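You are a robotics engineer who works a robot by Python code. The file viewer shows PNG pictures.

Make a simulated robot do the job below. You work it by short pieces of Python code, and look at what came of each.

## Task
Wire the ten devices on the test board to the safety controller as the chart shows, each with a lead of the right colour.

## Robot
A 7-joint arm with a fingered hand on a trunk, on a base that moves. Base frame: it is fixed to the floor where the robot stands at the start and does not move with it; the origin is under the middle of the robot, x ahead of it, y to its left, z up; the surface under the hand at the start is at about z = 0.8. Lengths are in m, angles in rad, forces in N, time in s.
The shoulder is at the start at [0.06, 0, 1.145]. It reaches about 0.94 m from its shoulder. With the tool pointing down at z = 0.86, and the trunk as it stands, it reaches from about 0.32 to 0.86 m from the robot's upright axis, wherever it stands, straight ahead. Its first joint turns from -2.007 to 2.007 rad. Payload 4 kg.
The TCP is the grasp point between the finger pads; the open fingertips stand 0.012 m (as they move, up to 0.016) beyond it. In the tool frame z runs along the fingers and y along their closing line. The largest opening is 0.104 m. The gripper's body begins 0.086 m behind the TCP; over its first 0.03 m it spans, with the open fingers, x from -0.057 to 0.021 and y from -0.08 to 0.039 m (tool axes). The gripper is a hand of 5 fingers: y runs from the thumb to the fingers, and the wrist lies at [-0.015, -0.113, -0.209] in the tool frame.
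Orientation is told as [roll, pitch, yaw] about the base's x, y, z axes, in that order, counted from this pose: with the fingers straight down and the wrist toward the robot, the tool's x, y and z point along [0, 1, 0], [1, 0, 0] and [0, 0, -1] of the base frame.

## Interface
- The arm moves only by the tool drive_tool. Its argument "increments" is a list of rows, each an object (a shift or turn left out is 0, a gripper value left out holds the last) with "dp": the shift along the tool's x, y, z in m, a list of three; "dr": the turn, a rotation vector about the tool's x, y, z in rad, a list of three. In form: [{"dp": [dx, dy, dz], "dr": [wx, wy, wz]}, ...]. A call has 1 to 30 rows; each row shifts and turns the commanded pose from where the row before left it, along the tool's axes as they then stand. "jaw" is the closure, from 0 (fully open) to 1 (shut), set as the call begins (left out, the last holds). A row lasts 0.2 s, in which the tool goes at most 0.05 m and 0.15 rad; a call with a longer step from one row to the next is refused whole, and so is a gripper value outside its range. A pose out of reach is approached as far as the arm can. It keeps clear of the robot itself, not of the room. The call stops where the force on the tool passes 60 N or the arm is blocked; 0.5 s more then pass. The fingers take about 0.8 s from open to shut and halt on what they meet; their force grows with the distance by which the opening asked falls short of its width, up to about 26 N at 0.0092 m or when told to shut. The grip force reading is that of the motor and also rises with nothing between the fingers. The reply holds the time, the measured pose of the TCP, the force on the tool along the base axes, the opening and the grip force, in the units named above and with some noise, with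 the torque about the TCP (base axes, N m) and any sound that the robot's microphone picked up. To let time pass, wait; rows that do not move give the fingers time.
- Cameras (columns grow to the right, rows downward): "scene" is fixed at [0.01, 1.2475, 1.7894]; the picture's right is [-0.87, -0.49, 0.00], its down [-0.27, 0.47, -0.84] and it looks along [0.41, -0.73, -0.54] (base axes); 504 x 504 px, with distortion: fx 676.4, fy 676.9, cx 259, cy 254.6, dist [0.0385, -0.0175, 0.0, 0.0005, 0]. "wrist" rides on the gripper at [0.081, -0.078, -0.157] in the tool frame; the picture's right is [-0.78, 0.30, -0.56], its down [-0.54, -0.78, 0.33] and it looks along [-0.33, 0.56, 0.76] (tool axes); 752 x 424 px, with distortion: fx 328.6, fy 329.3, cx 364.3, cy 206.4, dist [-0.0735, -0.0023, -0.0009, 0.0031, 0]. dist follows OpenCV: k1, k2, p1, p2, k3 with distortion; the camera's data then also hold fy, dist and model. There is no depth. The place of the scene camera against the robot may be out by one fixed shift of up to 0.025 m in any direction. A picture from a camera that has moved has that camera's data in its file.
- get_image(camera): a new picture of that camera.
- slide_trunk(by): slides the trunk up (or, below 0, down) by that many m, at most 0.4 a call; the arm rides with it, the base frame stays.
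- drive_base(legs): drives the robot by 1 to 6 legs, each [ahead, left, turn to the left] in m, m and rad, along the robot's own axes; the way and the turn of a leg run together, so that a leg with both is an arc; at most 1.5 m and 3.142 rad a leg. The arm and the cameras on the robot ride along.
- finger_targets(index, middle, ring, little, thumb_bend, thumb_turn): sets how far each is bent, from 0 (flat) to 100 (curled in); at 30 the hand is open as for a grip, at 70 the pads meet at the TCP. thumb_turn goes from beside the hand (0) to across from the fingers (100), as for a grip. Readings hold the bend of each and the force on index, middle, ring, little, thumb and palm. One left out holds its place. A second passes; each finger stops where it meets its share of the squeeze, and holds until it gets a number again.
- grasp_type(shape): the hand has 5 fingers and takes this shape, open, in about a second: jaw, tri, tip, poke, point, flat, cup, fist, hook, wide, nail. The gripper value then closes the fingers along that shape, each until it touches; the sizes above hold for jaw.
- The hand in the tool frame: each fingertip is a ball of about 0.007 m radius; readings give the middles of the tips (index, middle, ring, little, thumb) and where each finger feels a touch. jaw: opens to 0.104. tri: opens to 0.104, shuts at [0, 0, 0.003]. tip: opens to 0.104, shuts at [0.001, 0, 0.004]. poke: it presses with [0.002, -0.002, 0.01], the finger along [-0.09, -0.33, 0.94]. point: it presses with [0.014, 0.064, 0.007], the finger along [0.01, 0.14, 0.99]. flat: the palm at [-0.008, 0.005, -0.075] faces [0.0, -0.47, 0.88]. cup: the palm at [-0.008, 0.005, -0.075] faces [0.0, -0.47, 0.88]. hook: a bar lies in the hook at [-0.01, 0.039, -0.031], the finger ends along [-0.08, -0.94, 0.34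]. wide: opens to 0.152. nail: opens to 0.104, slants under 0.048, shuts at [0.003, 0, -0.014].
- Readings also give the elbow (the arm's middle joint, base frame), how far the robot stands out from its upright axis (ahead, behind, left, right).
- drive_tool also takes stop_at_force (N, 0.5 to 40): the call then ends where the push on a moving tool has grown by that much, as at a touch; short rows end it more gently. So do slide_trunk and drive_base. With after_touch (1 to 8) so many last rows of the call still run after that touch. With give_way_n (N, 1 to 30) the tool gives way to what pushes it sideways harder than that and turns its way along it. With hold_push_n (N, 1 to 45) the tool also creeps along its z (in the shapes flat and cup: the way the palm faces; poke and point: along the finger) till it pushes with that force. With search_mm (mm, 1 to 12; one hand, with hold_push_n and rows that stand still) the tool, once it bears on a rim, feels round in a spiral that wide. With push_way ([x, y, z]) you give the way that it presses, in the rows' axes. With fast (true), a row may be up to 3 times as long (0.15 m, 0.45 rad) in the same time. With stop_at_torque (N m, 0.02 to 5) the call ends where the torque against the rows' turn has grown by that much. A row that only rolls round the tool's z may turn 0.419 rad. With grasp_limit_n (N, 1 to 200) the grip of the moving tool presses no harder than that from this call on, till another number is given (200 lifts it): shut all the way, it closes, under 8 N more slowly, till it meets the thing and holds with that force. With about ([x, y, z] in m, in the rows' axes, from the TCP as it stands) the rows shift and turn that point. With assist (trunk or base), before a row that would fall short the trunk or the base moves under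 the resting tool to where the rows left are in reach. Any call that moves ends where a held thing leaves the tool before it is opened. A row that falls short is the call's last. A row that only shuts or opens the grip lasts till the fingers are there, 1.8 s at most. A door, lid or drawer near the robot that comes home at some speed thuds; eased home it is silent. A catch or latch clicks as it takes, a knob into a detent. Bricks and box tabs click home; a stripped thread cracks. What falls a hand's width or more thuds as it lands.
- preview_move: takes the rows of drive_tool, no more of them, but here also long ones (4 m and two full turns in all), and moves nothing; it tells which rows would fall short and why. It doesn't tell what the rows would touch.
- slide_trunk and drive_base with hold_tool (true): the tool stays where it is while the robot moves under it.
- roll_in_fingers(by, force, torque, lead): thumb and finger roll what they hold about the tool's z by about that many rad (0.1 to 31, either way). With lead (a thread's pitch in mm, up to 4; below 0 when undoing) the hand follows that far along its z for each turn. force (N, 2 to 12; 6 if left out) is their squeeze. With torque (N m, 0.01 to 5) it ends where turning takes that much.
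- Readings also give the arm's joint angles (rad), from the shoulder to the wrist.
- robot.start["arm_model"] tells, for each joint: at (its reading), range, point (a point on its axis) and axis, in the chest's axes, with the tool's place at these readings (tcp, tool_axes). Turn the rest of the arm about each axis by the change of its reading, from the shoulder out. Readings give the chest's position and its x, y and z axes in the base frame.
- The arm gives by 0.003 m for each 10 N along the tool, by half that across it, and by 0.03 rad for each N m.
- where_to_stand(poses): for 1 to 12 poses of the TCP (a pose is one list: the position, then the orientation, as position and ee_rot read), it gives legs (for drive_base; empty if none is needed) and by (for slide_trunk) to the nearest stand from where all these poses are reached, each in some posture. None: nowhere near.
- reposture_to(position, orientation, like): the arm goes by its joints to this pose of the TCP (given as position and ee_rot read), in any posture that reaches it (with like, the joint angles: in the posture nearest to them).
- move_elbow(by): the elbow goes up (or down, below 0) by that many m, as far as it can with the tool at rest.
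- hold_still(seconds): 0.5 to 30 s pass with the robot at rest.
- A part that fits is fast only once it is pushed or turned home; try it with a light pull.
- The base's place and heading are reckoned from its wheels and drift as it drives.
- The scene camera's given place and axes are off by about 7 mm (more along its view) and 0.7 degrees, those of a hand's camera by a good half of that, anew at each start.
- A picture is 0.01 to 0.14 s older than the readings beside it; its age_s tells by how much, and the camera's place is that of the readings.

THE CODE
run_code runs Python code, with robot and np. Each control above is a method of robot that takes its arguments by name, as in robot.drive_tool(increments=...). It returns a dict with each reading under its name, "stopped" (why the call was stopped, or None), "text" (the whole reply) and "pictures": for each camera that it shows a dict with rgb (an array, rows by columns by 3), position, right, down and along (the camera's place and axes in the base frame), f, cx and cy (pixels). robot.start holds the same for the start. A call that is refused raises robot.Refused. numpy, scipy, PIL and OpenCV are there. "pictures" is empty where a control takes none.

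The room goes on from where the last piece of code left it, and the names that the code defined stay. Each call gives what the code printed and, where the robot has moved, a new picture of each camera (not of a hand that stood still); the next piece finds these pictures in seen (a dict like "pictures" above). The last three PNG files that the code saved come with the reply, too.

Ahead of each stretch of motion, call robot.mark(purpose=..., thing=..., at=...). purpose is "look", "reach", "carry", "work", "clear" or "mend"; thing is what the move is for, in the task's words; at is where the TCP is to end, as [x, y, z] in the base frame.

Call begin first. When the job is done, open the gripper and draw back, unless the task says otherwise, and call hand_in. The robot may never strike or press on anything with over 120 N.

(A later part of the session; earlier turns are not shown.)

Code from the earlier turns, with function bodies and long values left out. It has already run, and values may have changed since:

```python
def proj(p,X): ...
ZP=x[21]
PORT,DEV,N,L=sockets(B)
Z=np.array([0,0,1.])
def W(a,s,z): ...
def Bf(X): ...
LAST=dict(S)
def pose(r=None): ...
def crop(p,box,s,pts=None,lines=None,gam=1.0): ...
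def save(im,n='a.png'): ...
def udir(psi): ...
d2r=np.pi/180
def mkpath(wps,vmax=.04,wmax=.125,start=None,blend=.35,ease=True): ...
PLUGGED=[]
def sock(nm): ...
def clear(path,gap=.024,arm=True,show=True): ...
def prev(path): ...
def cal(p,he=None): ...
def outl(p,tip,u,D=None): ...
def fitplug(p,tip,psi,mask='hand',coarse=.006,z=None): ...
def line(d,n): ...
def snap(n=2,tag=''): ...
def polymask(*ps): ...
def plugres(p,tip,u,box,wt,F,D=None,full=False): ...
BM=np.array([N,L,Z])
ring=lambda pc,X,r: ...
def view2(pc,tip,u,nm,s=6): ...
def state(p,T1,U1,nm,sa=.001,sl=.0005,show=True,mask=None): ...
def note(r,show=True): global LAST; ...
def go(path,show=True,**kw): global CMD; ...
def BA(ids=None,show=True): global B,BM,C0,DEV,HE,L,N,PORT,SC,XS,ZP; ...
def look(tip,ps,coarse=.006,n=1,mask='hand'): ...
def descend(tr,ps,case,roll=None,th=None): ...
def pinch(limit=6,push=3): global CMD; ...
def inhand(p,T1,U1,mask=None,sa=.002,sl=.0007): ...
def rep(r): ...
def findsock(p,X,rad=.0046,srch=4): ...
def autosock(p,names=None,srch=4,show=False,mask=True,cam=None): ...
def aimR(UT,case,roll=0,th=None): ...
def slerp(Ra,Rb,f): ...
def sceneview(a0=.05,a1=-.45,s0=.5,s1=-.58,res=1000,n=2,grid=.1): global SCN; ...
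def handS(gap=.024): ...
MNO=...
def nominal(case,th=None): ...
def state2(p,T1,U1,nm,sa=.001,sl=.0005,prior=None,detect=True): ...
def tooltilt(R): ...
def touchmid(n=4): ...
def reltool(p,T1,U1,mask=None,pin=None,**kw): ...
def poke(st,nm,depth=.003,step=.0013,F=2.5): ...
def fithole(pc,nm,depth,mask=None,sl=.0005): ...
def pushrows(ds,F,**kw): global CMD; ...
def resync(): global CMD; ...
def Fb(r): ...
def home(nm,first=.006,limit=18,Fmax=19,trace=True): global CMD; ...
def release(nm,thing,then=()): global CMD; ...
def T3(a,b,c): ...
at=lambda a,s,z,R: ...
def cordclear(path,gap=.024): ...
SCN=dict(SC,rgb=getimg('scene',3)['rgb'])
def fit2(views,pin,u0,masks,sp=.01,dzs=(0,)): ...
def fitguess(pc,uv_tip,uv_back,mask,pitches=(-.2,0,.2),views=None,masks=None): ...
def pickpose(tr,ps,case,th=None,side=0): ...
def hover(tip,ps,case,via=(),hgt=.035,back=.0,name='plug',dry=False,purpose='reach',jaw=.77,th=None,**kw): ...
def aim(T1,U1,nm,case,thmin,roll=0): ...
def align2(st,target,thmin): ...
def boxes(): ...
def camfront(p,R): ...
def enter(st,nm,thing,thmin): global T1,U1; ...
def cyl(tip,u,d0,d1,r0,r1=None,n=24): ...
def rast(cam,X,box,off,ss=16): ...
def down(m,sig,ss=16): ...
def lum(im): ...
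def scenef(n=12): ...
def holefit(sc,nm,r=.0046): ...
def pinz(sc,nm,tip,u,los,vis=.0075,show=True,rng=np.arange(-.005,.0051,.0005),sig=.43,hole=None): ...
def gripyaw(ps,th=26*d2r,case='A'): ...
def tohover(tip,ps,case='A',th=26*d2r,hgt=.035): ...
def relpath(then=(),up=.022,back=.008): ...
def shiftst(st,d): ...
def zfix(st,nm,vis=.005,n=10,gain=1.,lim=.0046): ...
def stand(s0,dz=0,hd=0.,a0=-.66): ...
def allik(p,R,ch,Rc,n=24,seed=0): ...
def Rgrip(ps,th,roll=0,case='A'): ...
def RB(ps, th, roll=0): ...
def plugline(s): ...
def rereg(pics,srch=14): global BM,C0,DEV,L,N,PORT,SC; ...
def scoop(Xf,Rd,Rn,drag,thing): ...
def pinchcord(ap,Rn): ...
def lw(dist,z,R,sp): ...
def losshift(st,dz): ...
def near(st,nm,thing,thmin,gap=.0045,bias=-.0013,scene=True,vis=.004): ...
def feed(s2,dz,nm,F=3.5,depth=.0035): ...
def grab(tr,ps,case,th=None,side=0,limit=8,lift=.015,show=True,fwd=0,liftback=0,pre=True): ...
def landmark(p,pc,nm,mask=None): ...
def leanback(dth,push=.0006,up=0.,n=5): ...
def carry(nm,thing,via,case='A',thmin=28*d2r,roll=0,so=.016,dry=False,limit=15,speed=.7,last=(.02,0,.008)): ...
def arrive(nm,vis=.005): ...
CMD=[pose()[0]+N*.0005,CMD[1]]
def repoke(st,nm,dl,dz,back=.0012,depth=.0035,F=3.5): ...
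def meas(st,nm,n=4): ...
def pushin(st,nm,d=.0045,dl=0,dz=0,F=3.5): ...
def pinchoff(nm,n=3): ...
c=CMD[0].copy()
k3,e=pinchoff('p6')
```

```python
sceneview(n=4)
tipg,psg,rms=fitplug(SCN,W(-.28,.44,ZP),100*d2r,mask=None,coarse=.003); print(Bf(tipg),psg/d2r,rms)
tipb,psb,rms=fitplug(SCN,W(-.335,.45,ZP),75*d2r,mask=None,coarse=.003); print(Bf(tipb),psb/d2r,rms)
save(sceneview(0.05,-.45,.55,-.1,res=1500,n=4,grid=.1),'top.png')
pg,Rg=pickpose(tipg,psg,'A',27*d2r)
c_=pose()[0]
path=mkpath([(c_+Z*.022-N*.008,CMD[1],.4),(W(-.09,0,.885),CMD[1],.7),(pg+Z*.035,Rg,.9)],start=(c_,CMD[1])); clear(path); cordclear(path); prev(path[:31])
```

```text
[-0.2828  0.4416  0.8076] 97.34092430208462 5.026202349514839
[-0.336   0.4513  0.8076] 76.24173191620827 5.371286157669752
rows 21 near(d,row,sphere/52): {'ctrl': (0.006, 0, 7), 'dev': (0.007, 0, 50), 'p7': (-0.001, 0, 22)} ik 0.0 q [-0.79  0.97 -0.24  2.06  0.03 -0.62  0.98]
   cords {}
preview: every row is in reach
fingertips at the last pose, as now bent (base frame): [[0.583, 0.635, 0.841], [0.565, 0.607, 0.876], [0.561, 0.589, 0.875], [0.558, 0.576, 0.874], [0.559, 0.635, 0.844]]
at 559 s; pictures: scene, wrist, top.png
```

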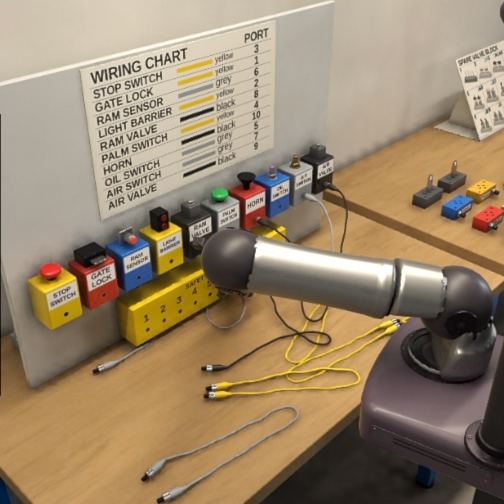

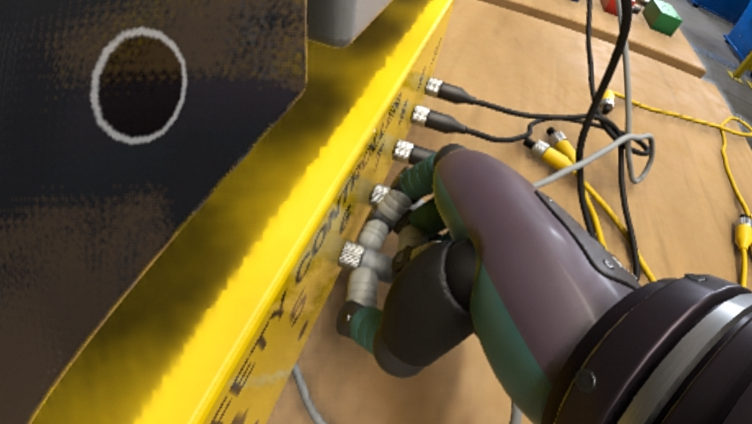

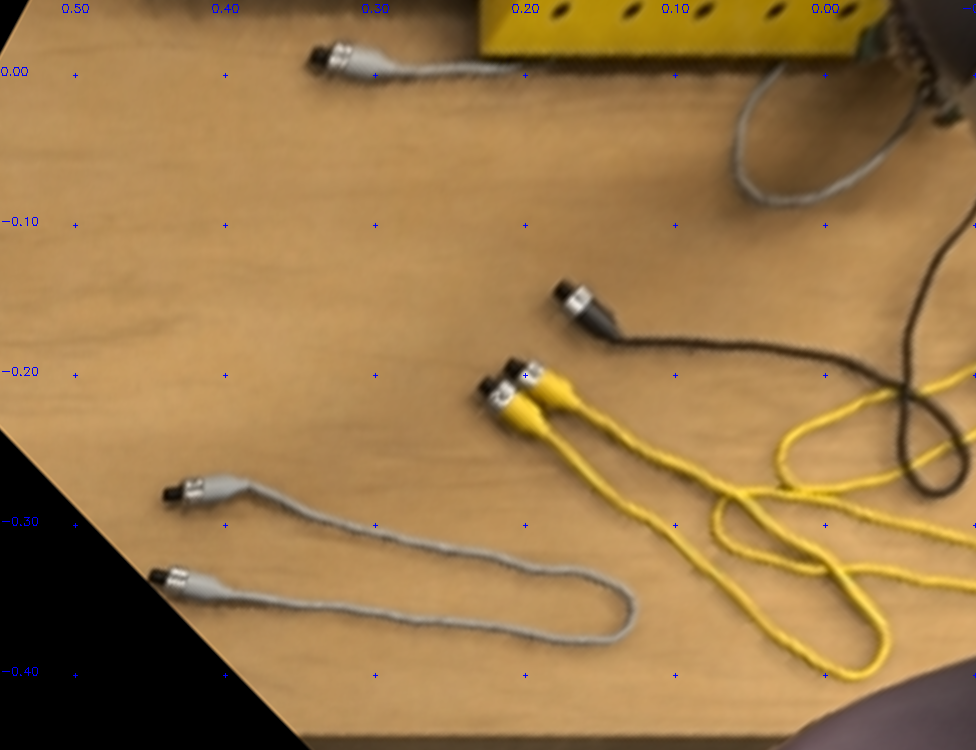

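```python
r=release('p6','grey lead plug in port 6',then=[(W(-.06,-.012,.872),CMD[1],.6)])
kk=snap(1,'after'); save(crop(kk,(200,120,420,320),4,gam=.8),'b.png')
hover(tipg,psg,'A',via=[(W(-.12,.05,.885),slerp(CMD[1],Rg,.1),.9)],th=27*d2r,jaw=.77,name='grey lead plug')
p,pc,tip,ps,tr=look(tipg,psg,coarse=.003,mask=MNO); print(Bf(tr))
save(crop(pc,(260,160,460,330),4,None,outl(pc,tip,udir(ps)),.8),'a.png')
```

```text
unloaded F [-3.2 -0.6 -3.6]
t 564.6 B [-61.4 -11.1 876.1] F [-1.2  0.5 -0.8] gap 0.0251 ff [0.0, 0.1, 0.0, 0.1, 0.0]  
   off by [-1.4  0.9  4.1] mm 0.005 rad q [-0.585, 1.241, -0.932, 1.817, 0.234, 0.106, 1.923]
rows 19 near(d,row,sphere/52): {} ik 0.0 q [-0.76  0.96 -0.21  2.06  0.04 -0.62  0.94]
   cords {}
t 568.9 B [-278.6  408.9  825.9] F [0.3 0.2 0.2] gap 0.024 ff [0.1, 0.0, 0.0, 0.1, 0.0]  
   off by [-0.7 -1.8 -2.7] mm 0.008 rad q [-1.187, 1.145, -0.679, 2.065, -0.257, -0.674, 1.623]
pnp 2 shift [ 0.28 -1.44  0.28] turn [-1.2 -0.3 -0.9] rms px 0.06
plug [-0.2833  0.4428  0.8076] 97.1 6.2
[-0.2837  0.4445  0.8073]
at 569 s; pictures: scene, wrist, b.png, a.png
```

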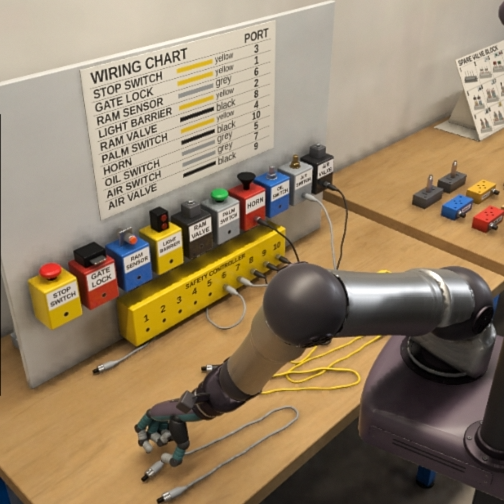

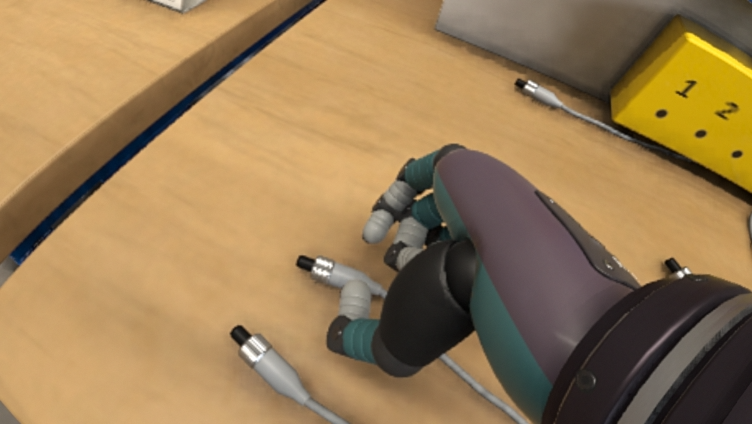

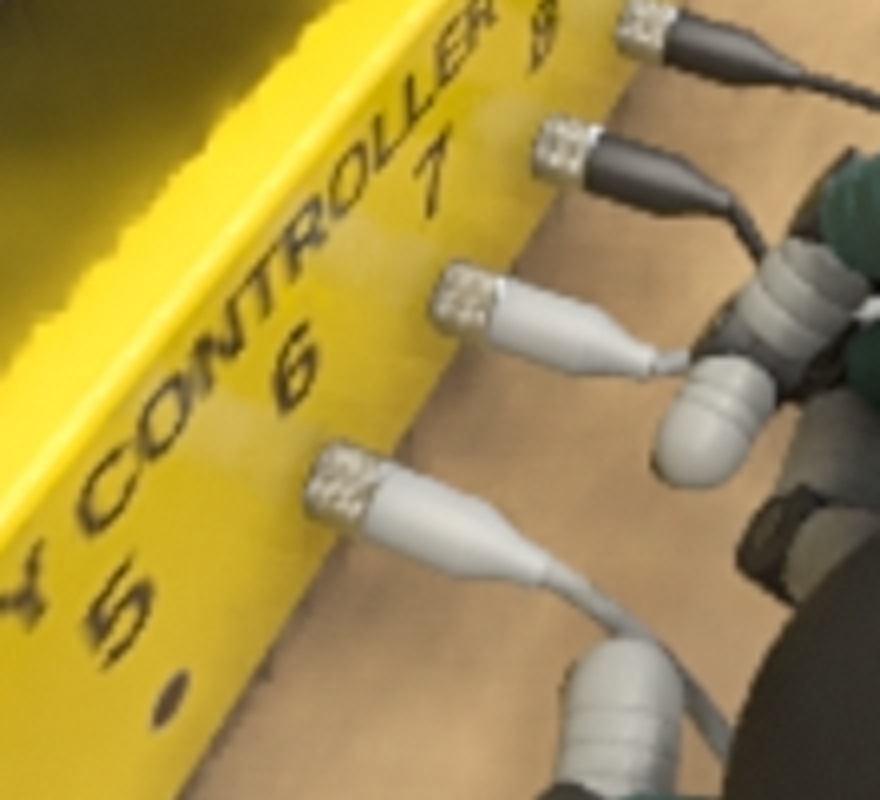

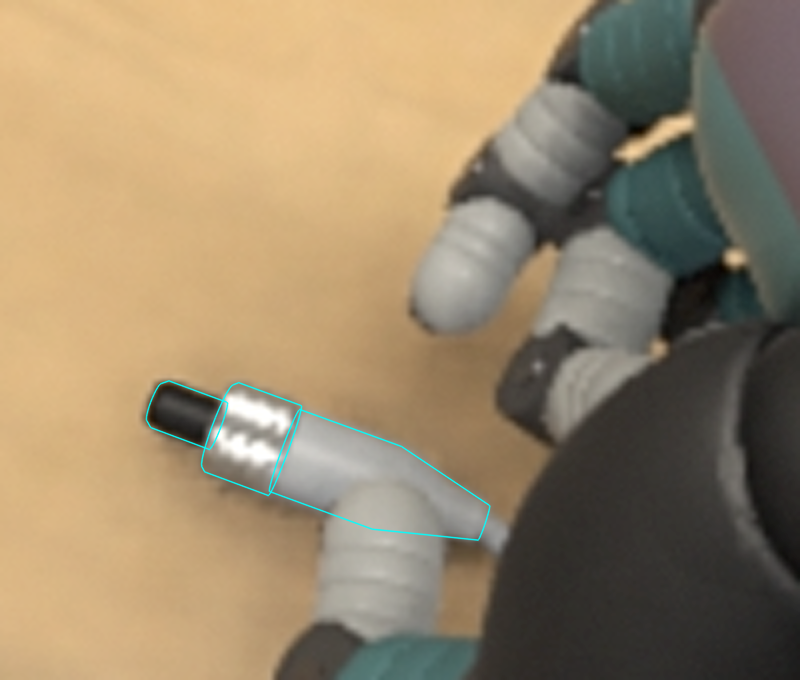

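```python
def home(nm,first=.006,limit=18,Fmax=18,tries=6,bias=(-.0005,.0006)):
    """push along the socket, keeping the pinch on its axis, till the snap"""
    global CMD
    def off():
        k=snap(3,'jam'); tips=np.array(LAST['fingertips']); return Bf(k['tcp']+k['Rt']@((tips[0]+tips[4])/2))-Bf(sock(nm))
    e=off(); print('  pinch-socket',(e*1000).round(1))
    d=N*first-L*np.clip((e[1]-bias[0])*.7,-.002,.002)-Z*np.clip((e[2]-bias[1])*.5,-.0015,.0015); n=max(2,int(round(first/.0015)))
    for k in range(tries):
        r=go(line(d,n)+[(CMD[0]+d,CMD[1])]*2,grasp_limit_n=limit,show=False); F=Fb(r); e=off()
        print('  push t',r['t'],'pinch',(e*1000).round(1),'F',F.round(1),'ff',r['finger forces'][:2],r['finger forces'][4],'x',r['fingertips'][0][0],r['fingertips'][4][0],'cam',round(camfront(*pose())*1000,1),r['stopped'] or '', 'SNAP' if 'snap' in r['text'] else '')
        if 'snap' in r['text']: return True
        if r['stopped'] or r['finger_gap']<.003 or (k>=2 and F[0]<-Fmax+2): return False
        adv=np.clip((Fmax+F[0])*.0006,0,.005)
        d=N*adv-L*np.clip((e[1]-bias[0])*1.,-.0025,.0025)-Z*np.clip((e[2]-bias[1])*.7,-.002,.002); n=max(2,int(round(adv/.0015)))
    return False
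T1,U1=grab(tr,ps,'A',th=28*d2r)
```

```text
t 571.8 B [-278.1  413.4  794.1] F [ 0.1 -0.8  0.4] gap 0.0231 ff [0.6, 0.0, 0.1, 0.0, 0.3]  touch [(0, [-2.9, 15.5, -6.7]), (4, [-1.7, -22.3, -6.8])] STOP stopped in row 4: the force on the tool changed by as much as was aske
   before [0.1 2.4 4.8] ball heights [806.3 810. ] err [ 0.8 -0.5  0.2]
t 572.7 B [-278.1  413.7  794.1] F [-0.  -0.   0.5] gap 0.0113 ff [1.6, 0.1, 0.0, 0.0, 1.5]  touch [(0, [2.7, 6.1, -13.1]), (4, [3.2, -8.7, -14.1])] 
      tips [  2.9  10.8 -12.7   2.7 -15.6 -15.1]
t 573.8 B [-278.5  413.6  809. ] F [ 0.2 -0.7 -0.1] gap 0.0091 ff [4.3, 0.0, 0.0, 0.0, 4.2]  touch [(0, [3.0, 6.1, -12.7]), (4, [3.4, -9.0, -15.0])] 
      tips [  2.9  10.8 -12.7   3.3 -14.3 -14.9]
in hand: pin [  0.4  -0.7 -12.5] yaw -2.2 tilt 26.9 rms 6.2
at 574 s; pictures: scene, wrist, g.png
```

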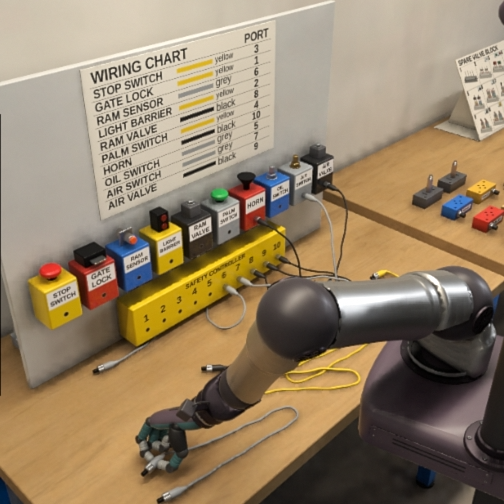

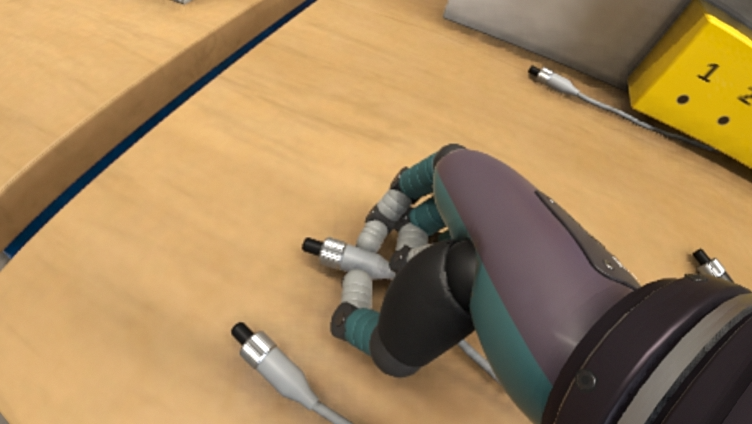

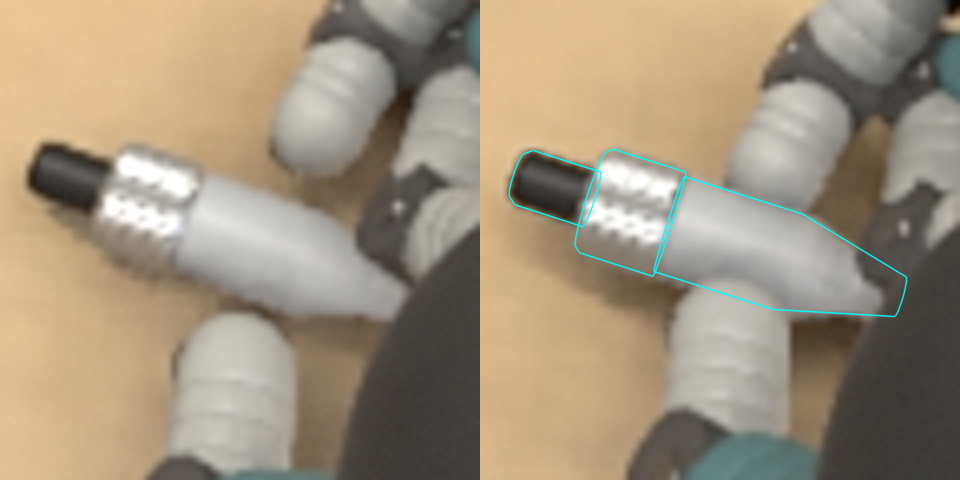

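```python
via=[(-.265,.385,.89,.1),(-.18,.28,.965,.5),(-.105,.13,.935,.92)]
r=carry('p5','grey lead plug to port 5',via=via,thmin=28.5*d2r,roll=0,last=(.018,.008,.012))
st,s1=arrive('p5')
```

```text
rows 31 near(d,row,sphere/52): {'ctrl': (0.016, 31, 0), 'dev': (-0.0, 31, 50), 'knobs': (0.023, 31, 50), 'table': (0.014, 0, 7), 'p6': (0.004, 31, 16)} ik 0.0 q [-0.54  1.38 -0.91  1.52  0.26  0.38  2.08]
   cords {}
t 580.2 B [-48.1  21.1 831.2] F [0.1 0.4 0.7] gap 0.0082 ff [7.0, 0.0, 0.0, 0.0, 7.0]  touch [(0, [2.7, 6.3, -12.2]), (4, [3.2, -8.6, -14.2])] 
   off by [-2.7 -0.9 -1.5] mm 0.005 rad q [-0.597, 1.358, -0.913, 1.641, 0.295, 0.323, 2.066]
      tips [  3.3   9.8 -13.4   3.3 -14.3 -14.9]
in hand: pin [  0.9  -1.  -12.7] yaw -1.8 tilt 26.4 rms 7.7 | tip-socket [-16.8  -0.8  -0.4] dir [ 0.999 -0.012  0.039] ['p4', 'p5'] cam off [ 1.  -0.  -0.3]
scene: shift 5.0 tip-socket [-17.9   1.5   4.6] rms [7.8 7.7 7.7]
at 581 s; pictures: scene, wrist, a.png
```

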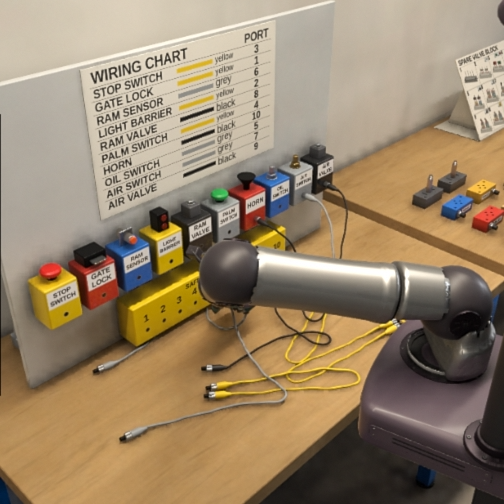

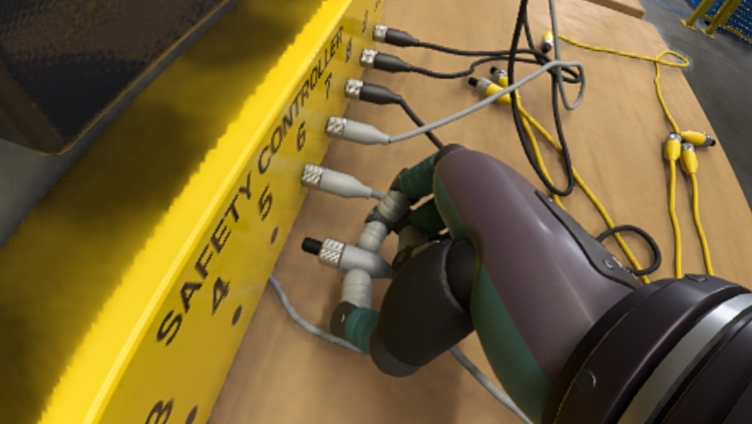

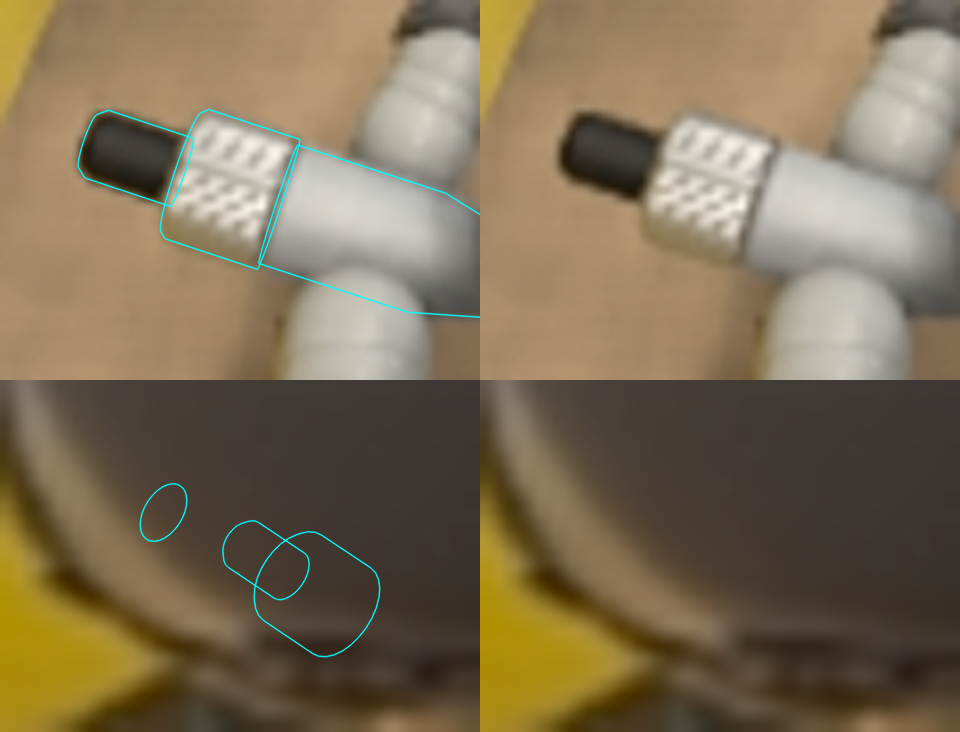

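```python
for th in (29,30,30.5,31):
    p_,R_,u_=align2(losshift(st,-.001),sock('p5')+N*.0108,th*d2r); print(th,camfront(p_,R_)*1000)
s2,s3=near(losshift(st,-.001),'p5','grey lead plug into port 5',30.2*d2r,bias=-.001)
```

```text
29 -8.98940549923781
30 -11.955011465293595
30.5 -13.435271554738781
31 -14.91368603442424
camfront at home -12.5 lean 30.2
in hand: pin [  1.2  -1.7 -14.3] yaw -0.4 tilt 30.1 rms 8.1 | tip-socket [-4.7  0.2  0.6] dir [ 1.    -0.01  -0.003] ['p4', 'p5'] cam off [ 0.1 -0.2 -0.5]
biased [-4.4 -0.3 -0.4] [ 0.999 -0.023 -0.031]
scene: shift -3.9 tip-socket [-3.5 -2.  -4.2] rms [6.7 6.7 6.7 6.8]
at 582 s; pictures: scene, wrist, a.png
```

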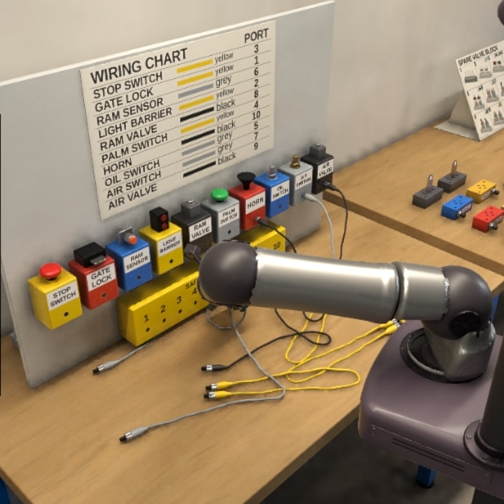

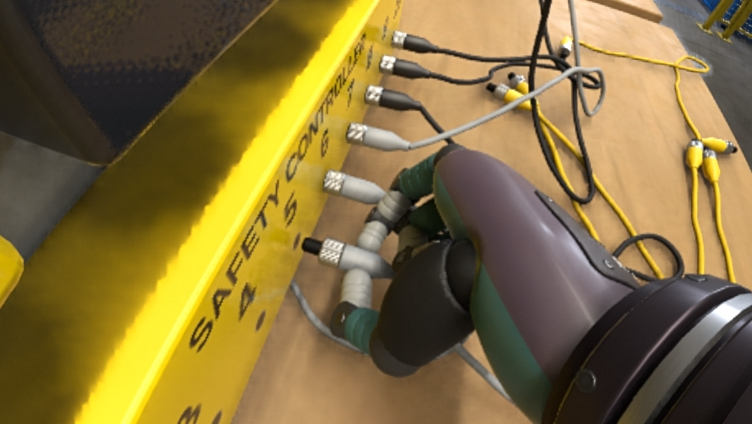

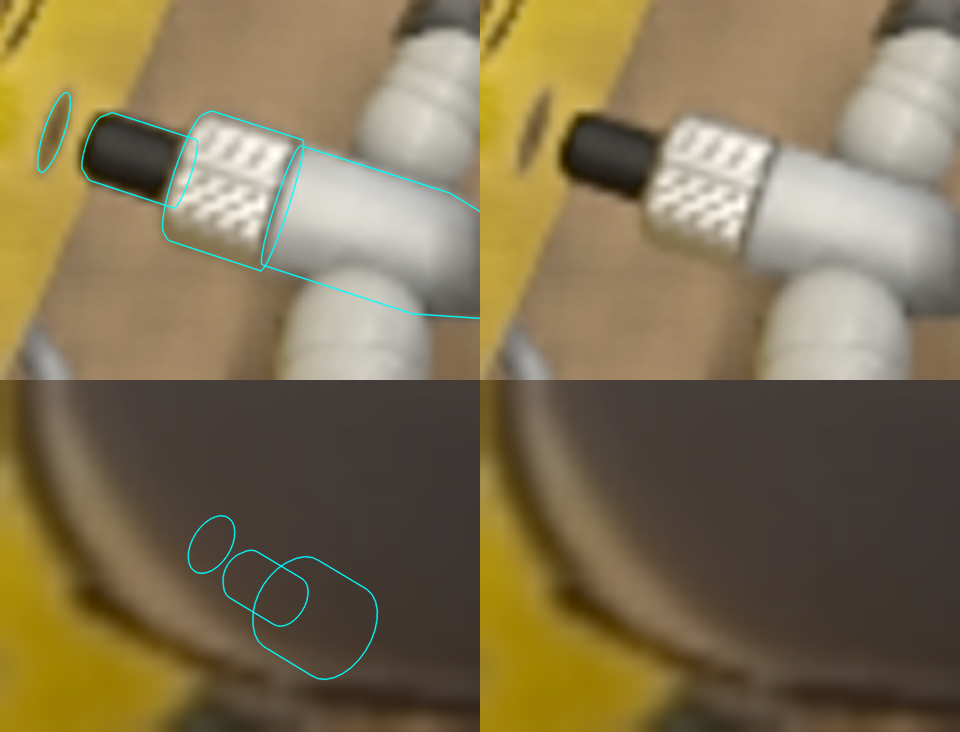

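```python
r,v=feed(s2,-.0005,'p5')
```

```text
tip-socket [-4.6 -0.   0.1]
t 584.5 B [-27.8  21.1 831.8] F [-2.4 -0.7  0.4] gap 0.0075 ff [10.9, 0.0, 0.0, 0.0, 10.4]  touch [(0, [2.9, 5.7, -13.3]), (4, [2.0, -9.4, -14.5])] 
rigid [ 2.9 -1.2 -0.4]
depth 3.0  side -0.7  yaw 3.3 pitch 6.8 rms 7.7
at 584 s; pictures: scene, wrist, a.png
```

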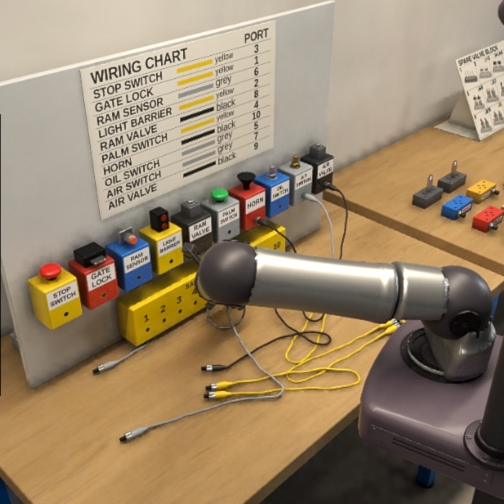

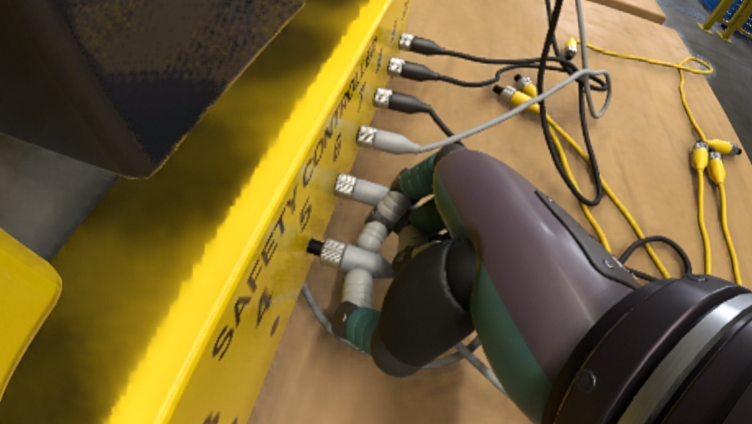

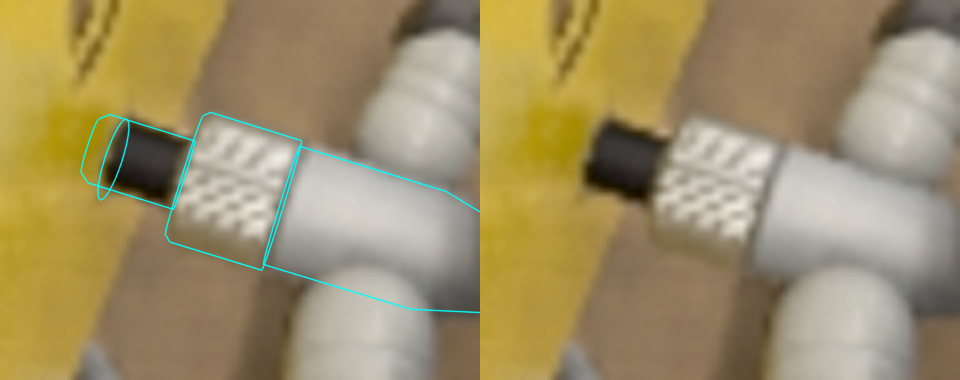

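```python
ok=home('p5',first=.009); print(ok)
k3=snap(1,'home'); save(crop(k3,(280,160,420,300),6,gam=.8),'a.png')
save(sceneview(0.05,-.45,.55,-.4,res=1100,n=4,grid=.1),'top.png')
```

```text
pinch-socket [-30.6   0.3   1. ]
  push t 586.2 pinch [-26.4   0.    1.8] F [-10.1  -0.4   0.2] ff [18.8, 0.1] 18.6 x 0.0043 0.0016 cam -12.3  
  push t 587.3 pinch [-20.8  -0.4   1. ] F [-11.4  -0.4   0.2] ff [19.2, 0.0] 19.4 x 0.0043 0.0016 cam -8.7  SNAP
True
at 587 s; pictures: scene, wrist, a.png, top.png
```

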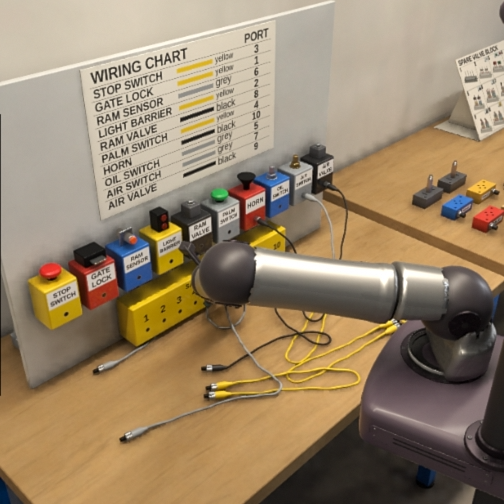

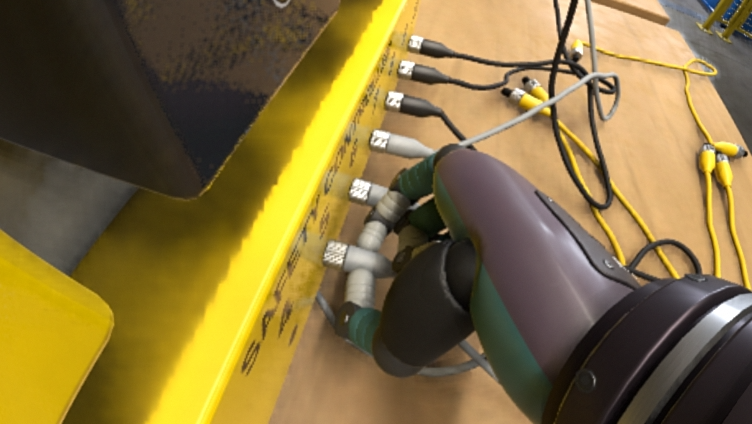

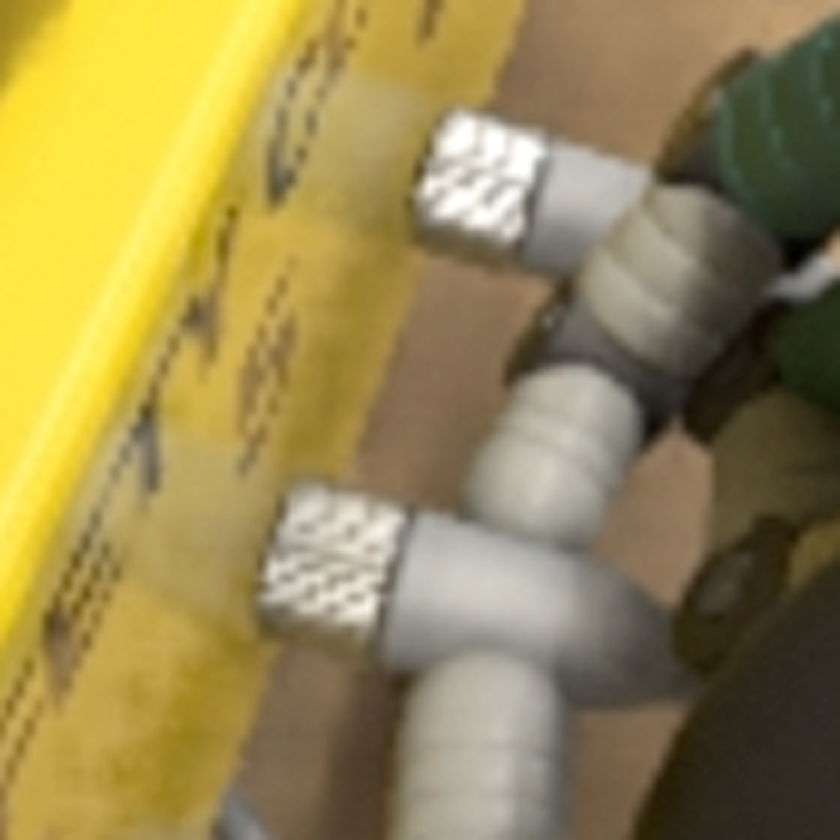

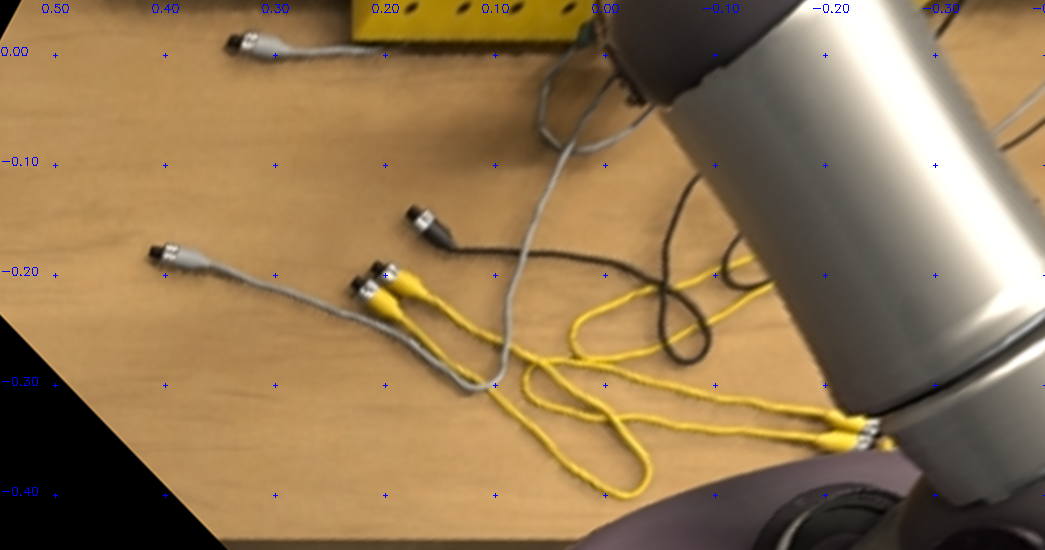

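```python
tipg,psg,rms=fitplug(SCN,W(-.178,.413,ZP),78*d2r,mask=None,coarse=.006); print(Bf(tipg),psg/d2r,rms)
pg,Rg=pickpose(tipg,psg,'A',26*d2r)
r=release('p5','grey lead plug in port 5',then=[(W(-.065,.035,.872),CMD[1],.6)])
hover(tipg,psg,'A',via=[(W(-.115,.11,.885),slerp(CMD[1],Rg,.15),.9)],th=26*d2r,jaw=.77,name='grey lead, second plug')
p,pc,tip,ps,tr=look(tipg,psg,coarse=.003,mask=MNO); print(Bf(tr))
save(crop(pc,(260,160,460,330),4,None,outl(pc,tip,udir(ps)),.8),'a.png')
```

```text
[-0.1819  0.4152  0.8076] 77.86830832509155 5.420940144337059
  unloaded F [-3.9  2.7 -3.3]
t 591.9 B [-63.9  34.3 873. ] F [0.3 0.7 0.3] gap 0.0254 ff [0.0, 0.0, 0.0, 0.1, 0.1]  
rows 17 near(d,row,sphere/52): {} ik 0.0 q [-0.94  1.07 -0.53  1.9   0.09 -0.38  1.34]
   cords {}
t 595.8 B [-189.   384.8  827.8] F [-0.2  0.   0.8] gap 0.0247 ff [0.1, 0.0, 0.0, 0.0, 0.0]  
pnp 4 shift [ 0.88 -1.07 -0.11] turn [ 0.2 -0.5  1.3] rms px 0.03
plug [-0.1811  0.4151  0.8076] 77.3 6.2
[-0.182   0.416   0.8076]
at 596 s; pictures: scene, wrist, a.png
```

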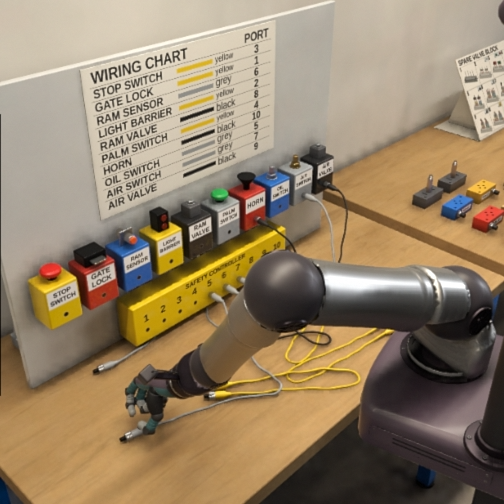

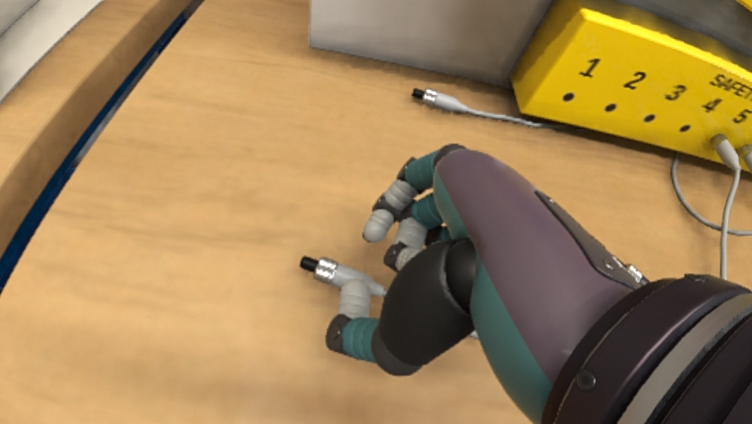

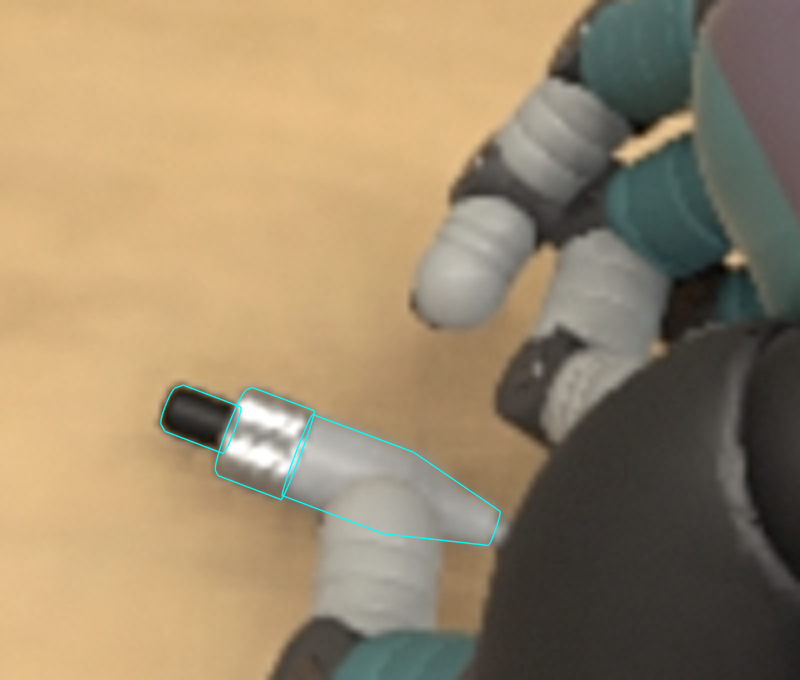

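```python
T1,U1=grab(tr,ps,'A',th=26*d2r)
via=[(-.19,.34,.92,.12),(-.17,.16,1.10,.5),(-.15,-.08,1.11,.9),(-.115,-.195,1.03,1.)]
path=carry('d7','grey lead plug to OIL SWITCH',via=via,thmin=24*d2r,roll=0,last=(.02,0,.01),dry=True)
```

```text
t 598.6 B [-189.7  384.   794.5] F [ 0.2 -1.5  0.7] gap 0.0238 ff [0.6, 0.0, 0.1, 0.0, 0.9]  touch [(0, [-2.3, 14.6, -7.1]), (4, [-1.9, -22.2, -7.2])] 
   before [-0.4  0.6  4.1] ball heights [806.9 808.4] err [-1.8 -1.1  0.4]
t 599.9 B [-188.1  384.   793.3] F [-0.2  0.1  0.9] gap 0.0118 ff [2.5, 0.0, 0.0, 0.0, 2.4]  touch [(0, [3.6, 7.3, -13.9]), (4, [2.5, -9.0, -16.3])] 
      tips [  2.6  12.3 -14.2   3.4 -13.  -15.9]
t 601.0 B [-187.9  386.1  809.1] F [-0.5  0.1 -0.2] gap 0.0094 ff [5.2, 0.0, 0.0, 0.1, 5.3]  touch [(0, [3.2, 5.7, -12.8]), (4, [3.4, -8.0, -14.7])] 
      tips [  3.1  10.9 -13.4   2.8 -14.1 -14.9]
in hand: pin [  2.9  -0.6 -11.9] yaw -1.5 tilt 24.1 rms 6.2
rows 36 near(d,row,sphere/52): {'dev': (0.018, 36, 0), 'table': (0.014, 0, 7)} ik 0.0 q [ 0.09  0.93 -0.71  1.51 -0.11  0.33  1.67]
   cords {}
preview: every row is in reach
fingertips at the last pose, as now bent (base frame): [[0.619, -0.039, 0.988], [0.597, -0.017, 1.023], [0.579, -0.01, 1.022], [0.567, -0.006, 1.023], [0.625, -0.014, 0.99]]
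at 601 s; pictures: scene, wrist, g.png
```

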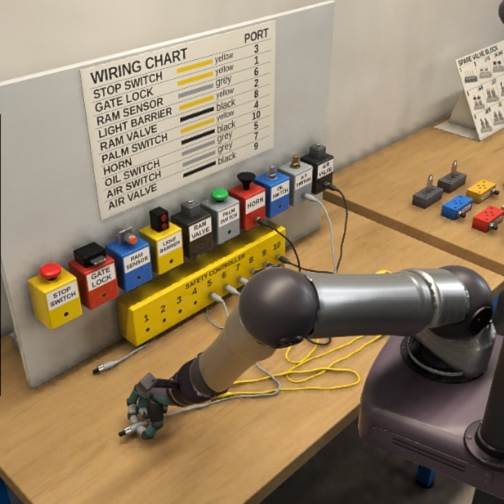

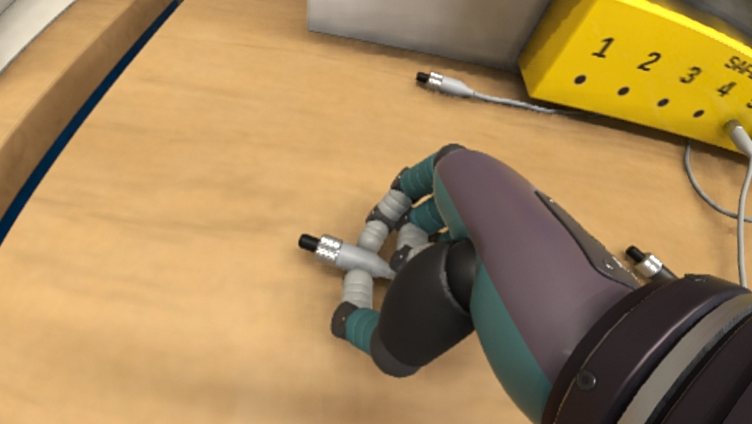

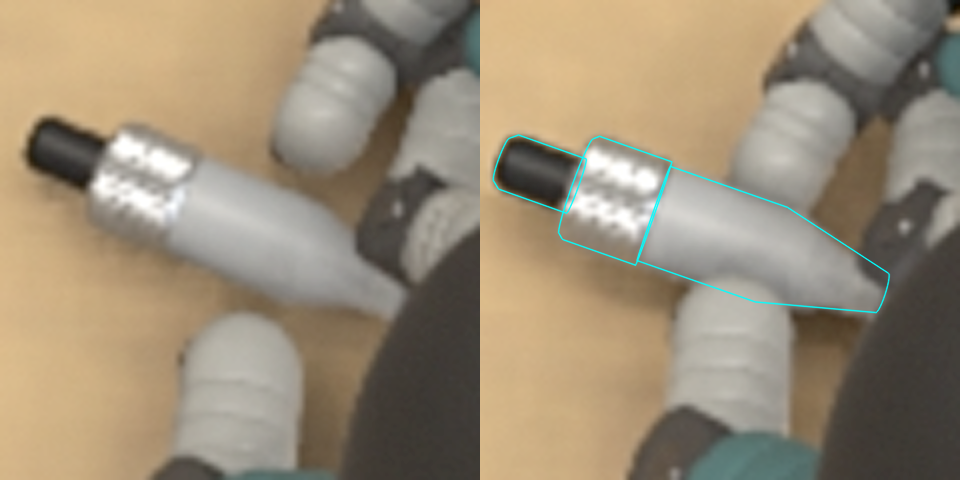

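```python
r=carry('d7','grey lead plug to OIL SWITCH',via=via,thmin=25*d2r,roll=0,last=(.02,0,.01))
st,s1=arrive('d7')
```

```text
rows 36 near(d,row,sphere/52): {'dev': (0.018, 36, 0), 'table': (0.014, 0, 7)} ik 0.0 q [ 0.08  0.94 -0.72  1.52 -0.07  0.31  1.66]
   cords {}
t 609.0 B [ -48.8 -216.8  973.1] F [0.4 0.6 0.5] gap 0.0089 ff [7.4, 0.0, 0.1, 0.0, 7.4]  touch [(0, [3.1, 6.6, -13.6]), (4, [2.2, -8.0, -15.5])] 
      tips [  3.1  10.9 -13.4   2.8 -14.1 -14.9]
in hand: pin [  4.3  -1.3 -13.7] yaw 0.5 tilt 20.0 rms 9.2 | tip-socket [-15.9  -2.2   4.8] dir [ 0.996 -0.035  0.087] [] cam off [0. 0. 0.]
scene: shift -1.5 tip-socket [-15.6  -2.9   3.3] rms [9.  8.8 8.7 8.8 8.9]
at 609 s; pictures: scene, wrist, a.png
```

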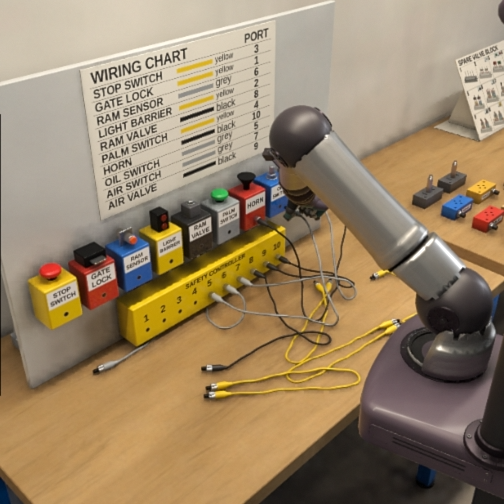

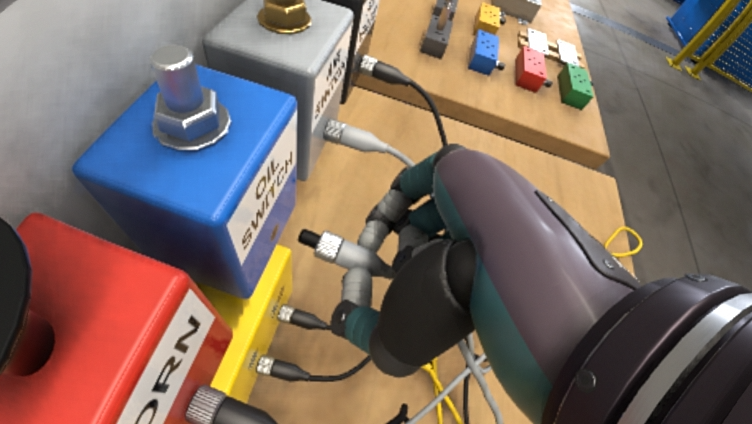

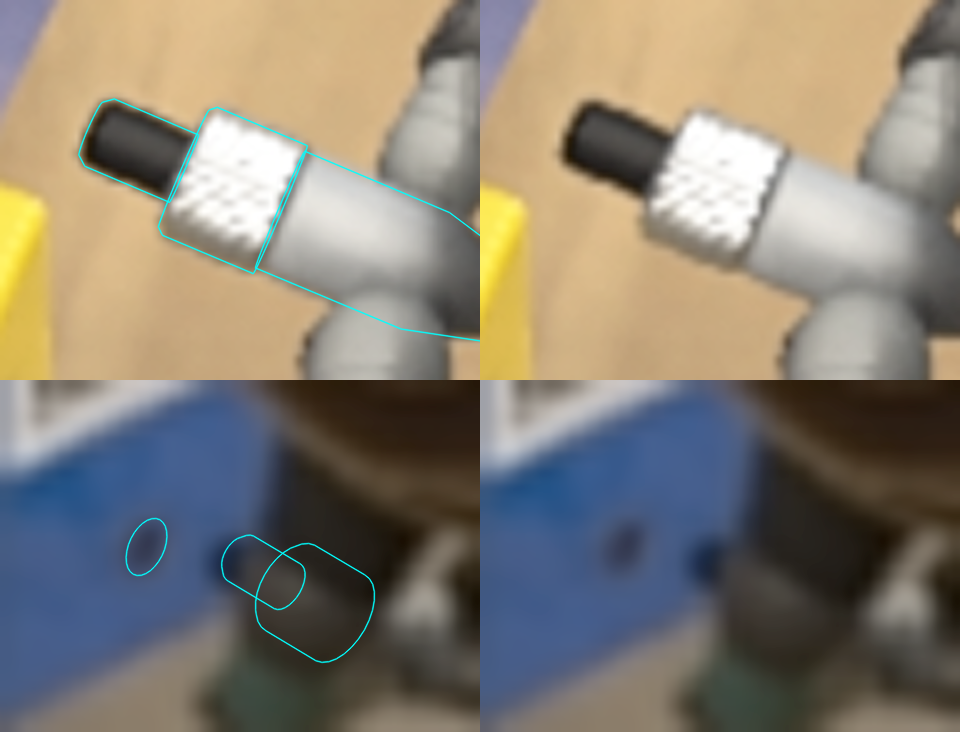

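```python
pp=st['p']; c0=cal(pp); q=proj(c0,sock('d7'))[0]; print(q)
bx=(int(q[0])-20,int(q[1])-20,int(q[0])+20,int(q[1])+20)
im=pp['rgb'].astype(np.uint8)
save(np.concatenate([crop(im,bx,12,None,[ring(c0,sock('d7'),.0046)],.8),crop(im,bx,12,gam=.8)],1),'a.png')
for nm in ('d8','d9','d6'):
    try: print(nm,landmark(pp,c0,nm))
    except Exception as e: print(nm,e)
```

```text
[270.7957 232.1417]
d8 (array([-0.0027, -0.0006,  0.0172]), np.float64(6.780294958757863))
d9 (array([-0.003 , -0.0005, -0.1187]), np.float64(6.66040842925653))
d6 (array([-0.0017, -0.0005, -0.0374]), np.float64(6.909276217094135))
at 609 s; pictures: a.png
```

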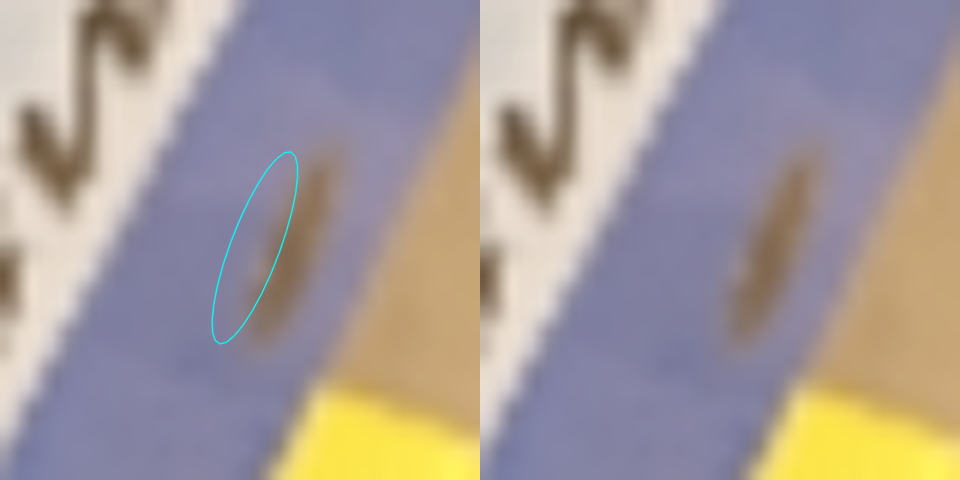

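```python
_autosock=autosock if '_autosock' not in globals() else _autosock
def autosock(p,names=None,srch=4,show=False,mask=True,cam=None):
    _autosock(p,names,srch,show,mask,cam); pc=cam or cal(p)
    for nm,ch in (('d7',2),('d2',2),('d1',0)):
        if nm in PLUGGED or nm in p['obs']: continue
        X=sock(nm); d=X-pc['position']; dist=np.linalg.norm(d); d/=dist
        if d@pc['along']<.8 or d@N<.1 or dist<.13 or dist>.25: continue
        f=findsock(dict(pc,rgb=np.repeat(pc['rgb'][...,ch:ch+1],3,2)),X,srch=srch+1)
        if f is not None:
            print('   ',nm,'channel fit',f[0].round(2),round(f[3],2),round(f[4],2))
            if f[4]>.8 and .8<f[3]<1.2: p['obs'][nm]=f[0]
    return p['obs']
st=state2(pp,T1,U1,'d7'); s1=zfix(st,'d7')
save(np.concatenate([view2(st['pc'],st['tip'],st['u'],'d7',5),zfix.im],0),'a.png')
```

```text
d7 channel fit [273.95 232.34] 0.93 0.97
in hand: pin [  4.3  -1.3 -13.7] yaw 0.5 tilt 20.0 rms 9.2 | tip-socket [-14.3  -1.7   4.9] dir [ 0.995 -0.035  0.088] ['d7'] cam off [1.4 0.5 0.1]
scene: shift -2.4 tip-socket [-13.9  -2.8   2.5] rms [6.2 5.5 5.2 5.4 5.9]
at 609 s; pictures: a.png
```

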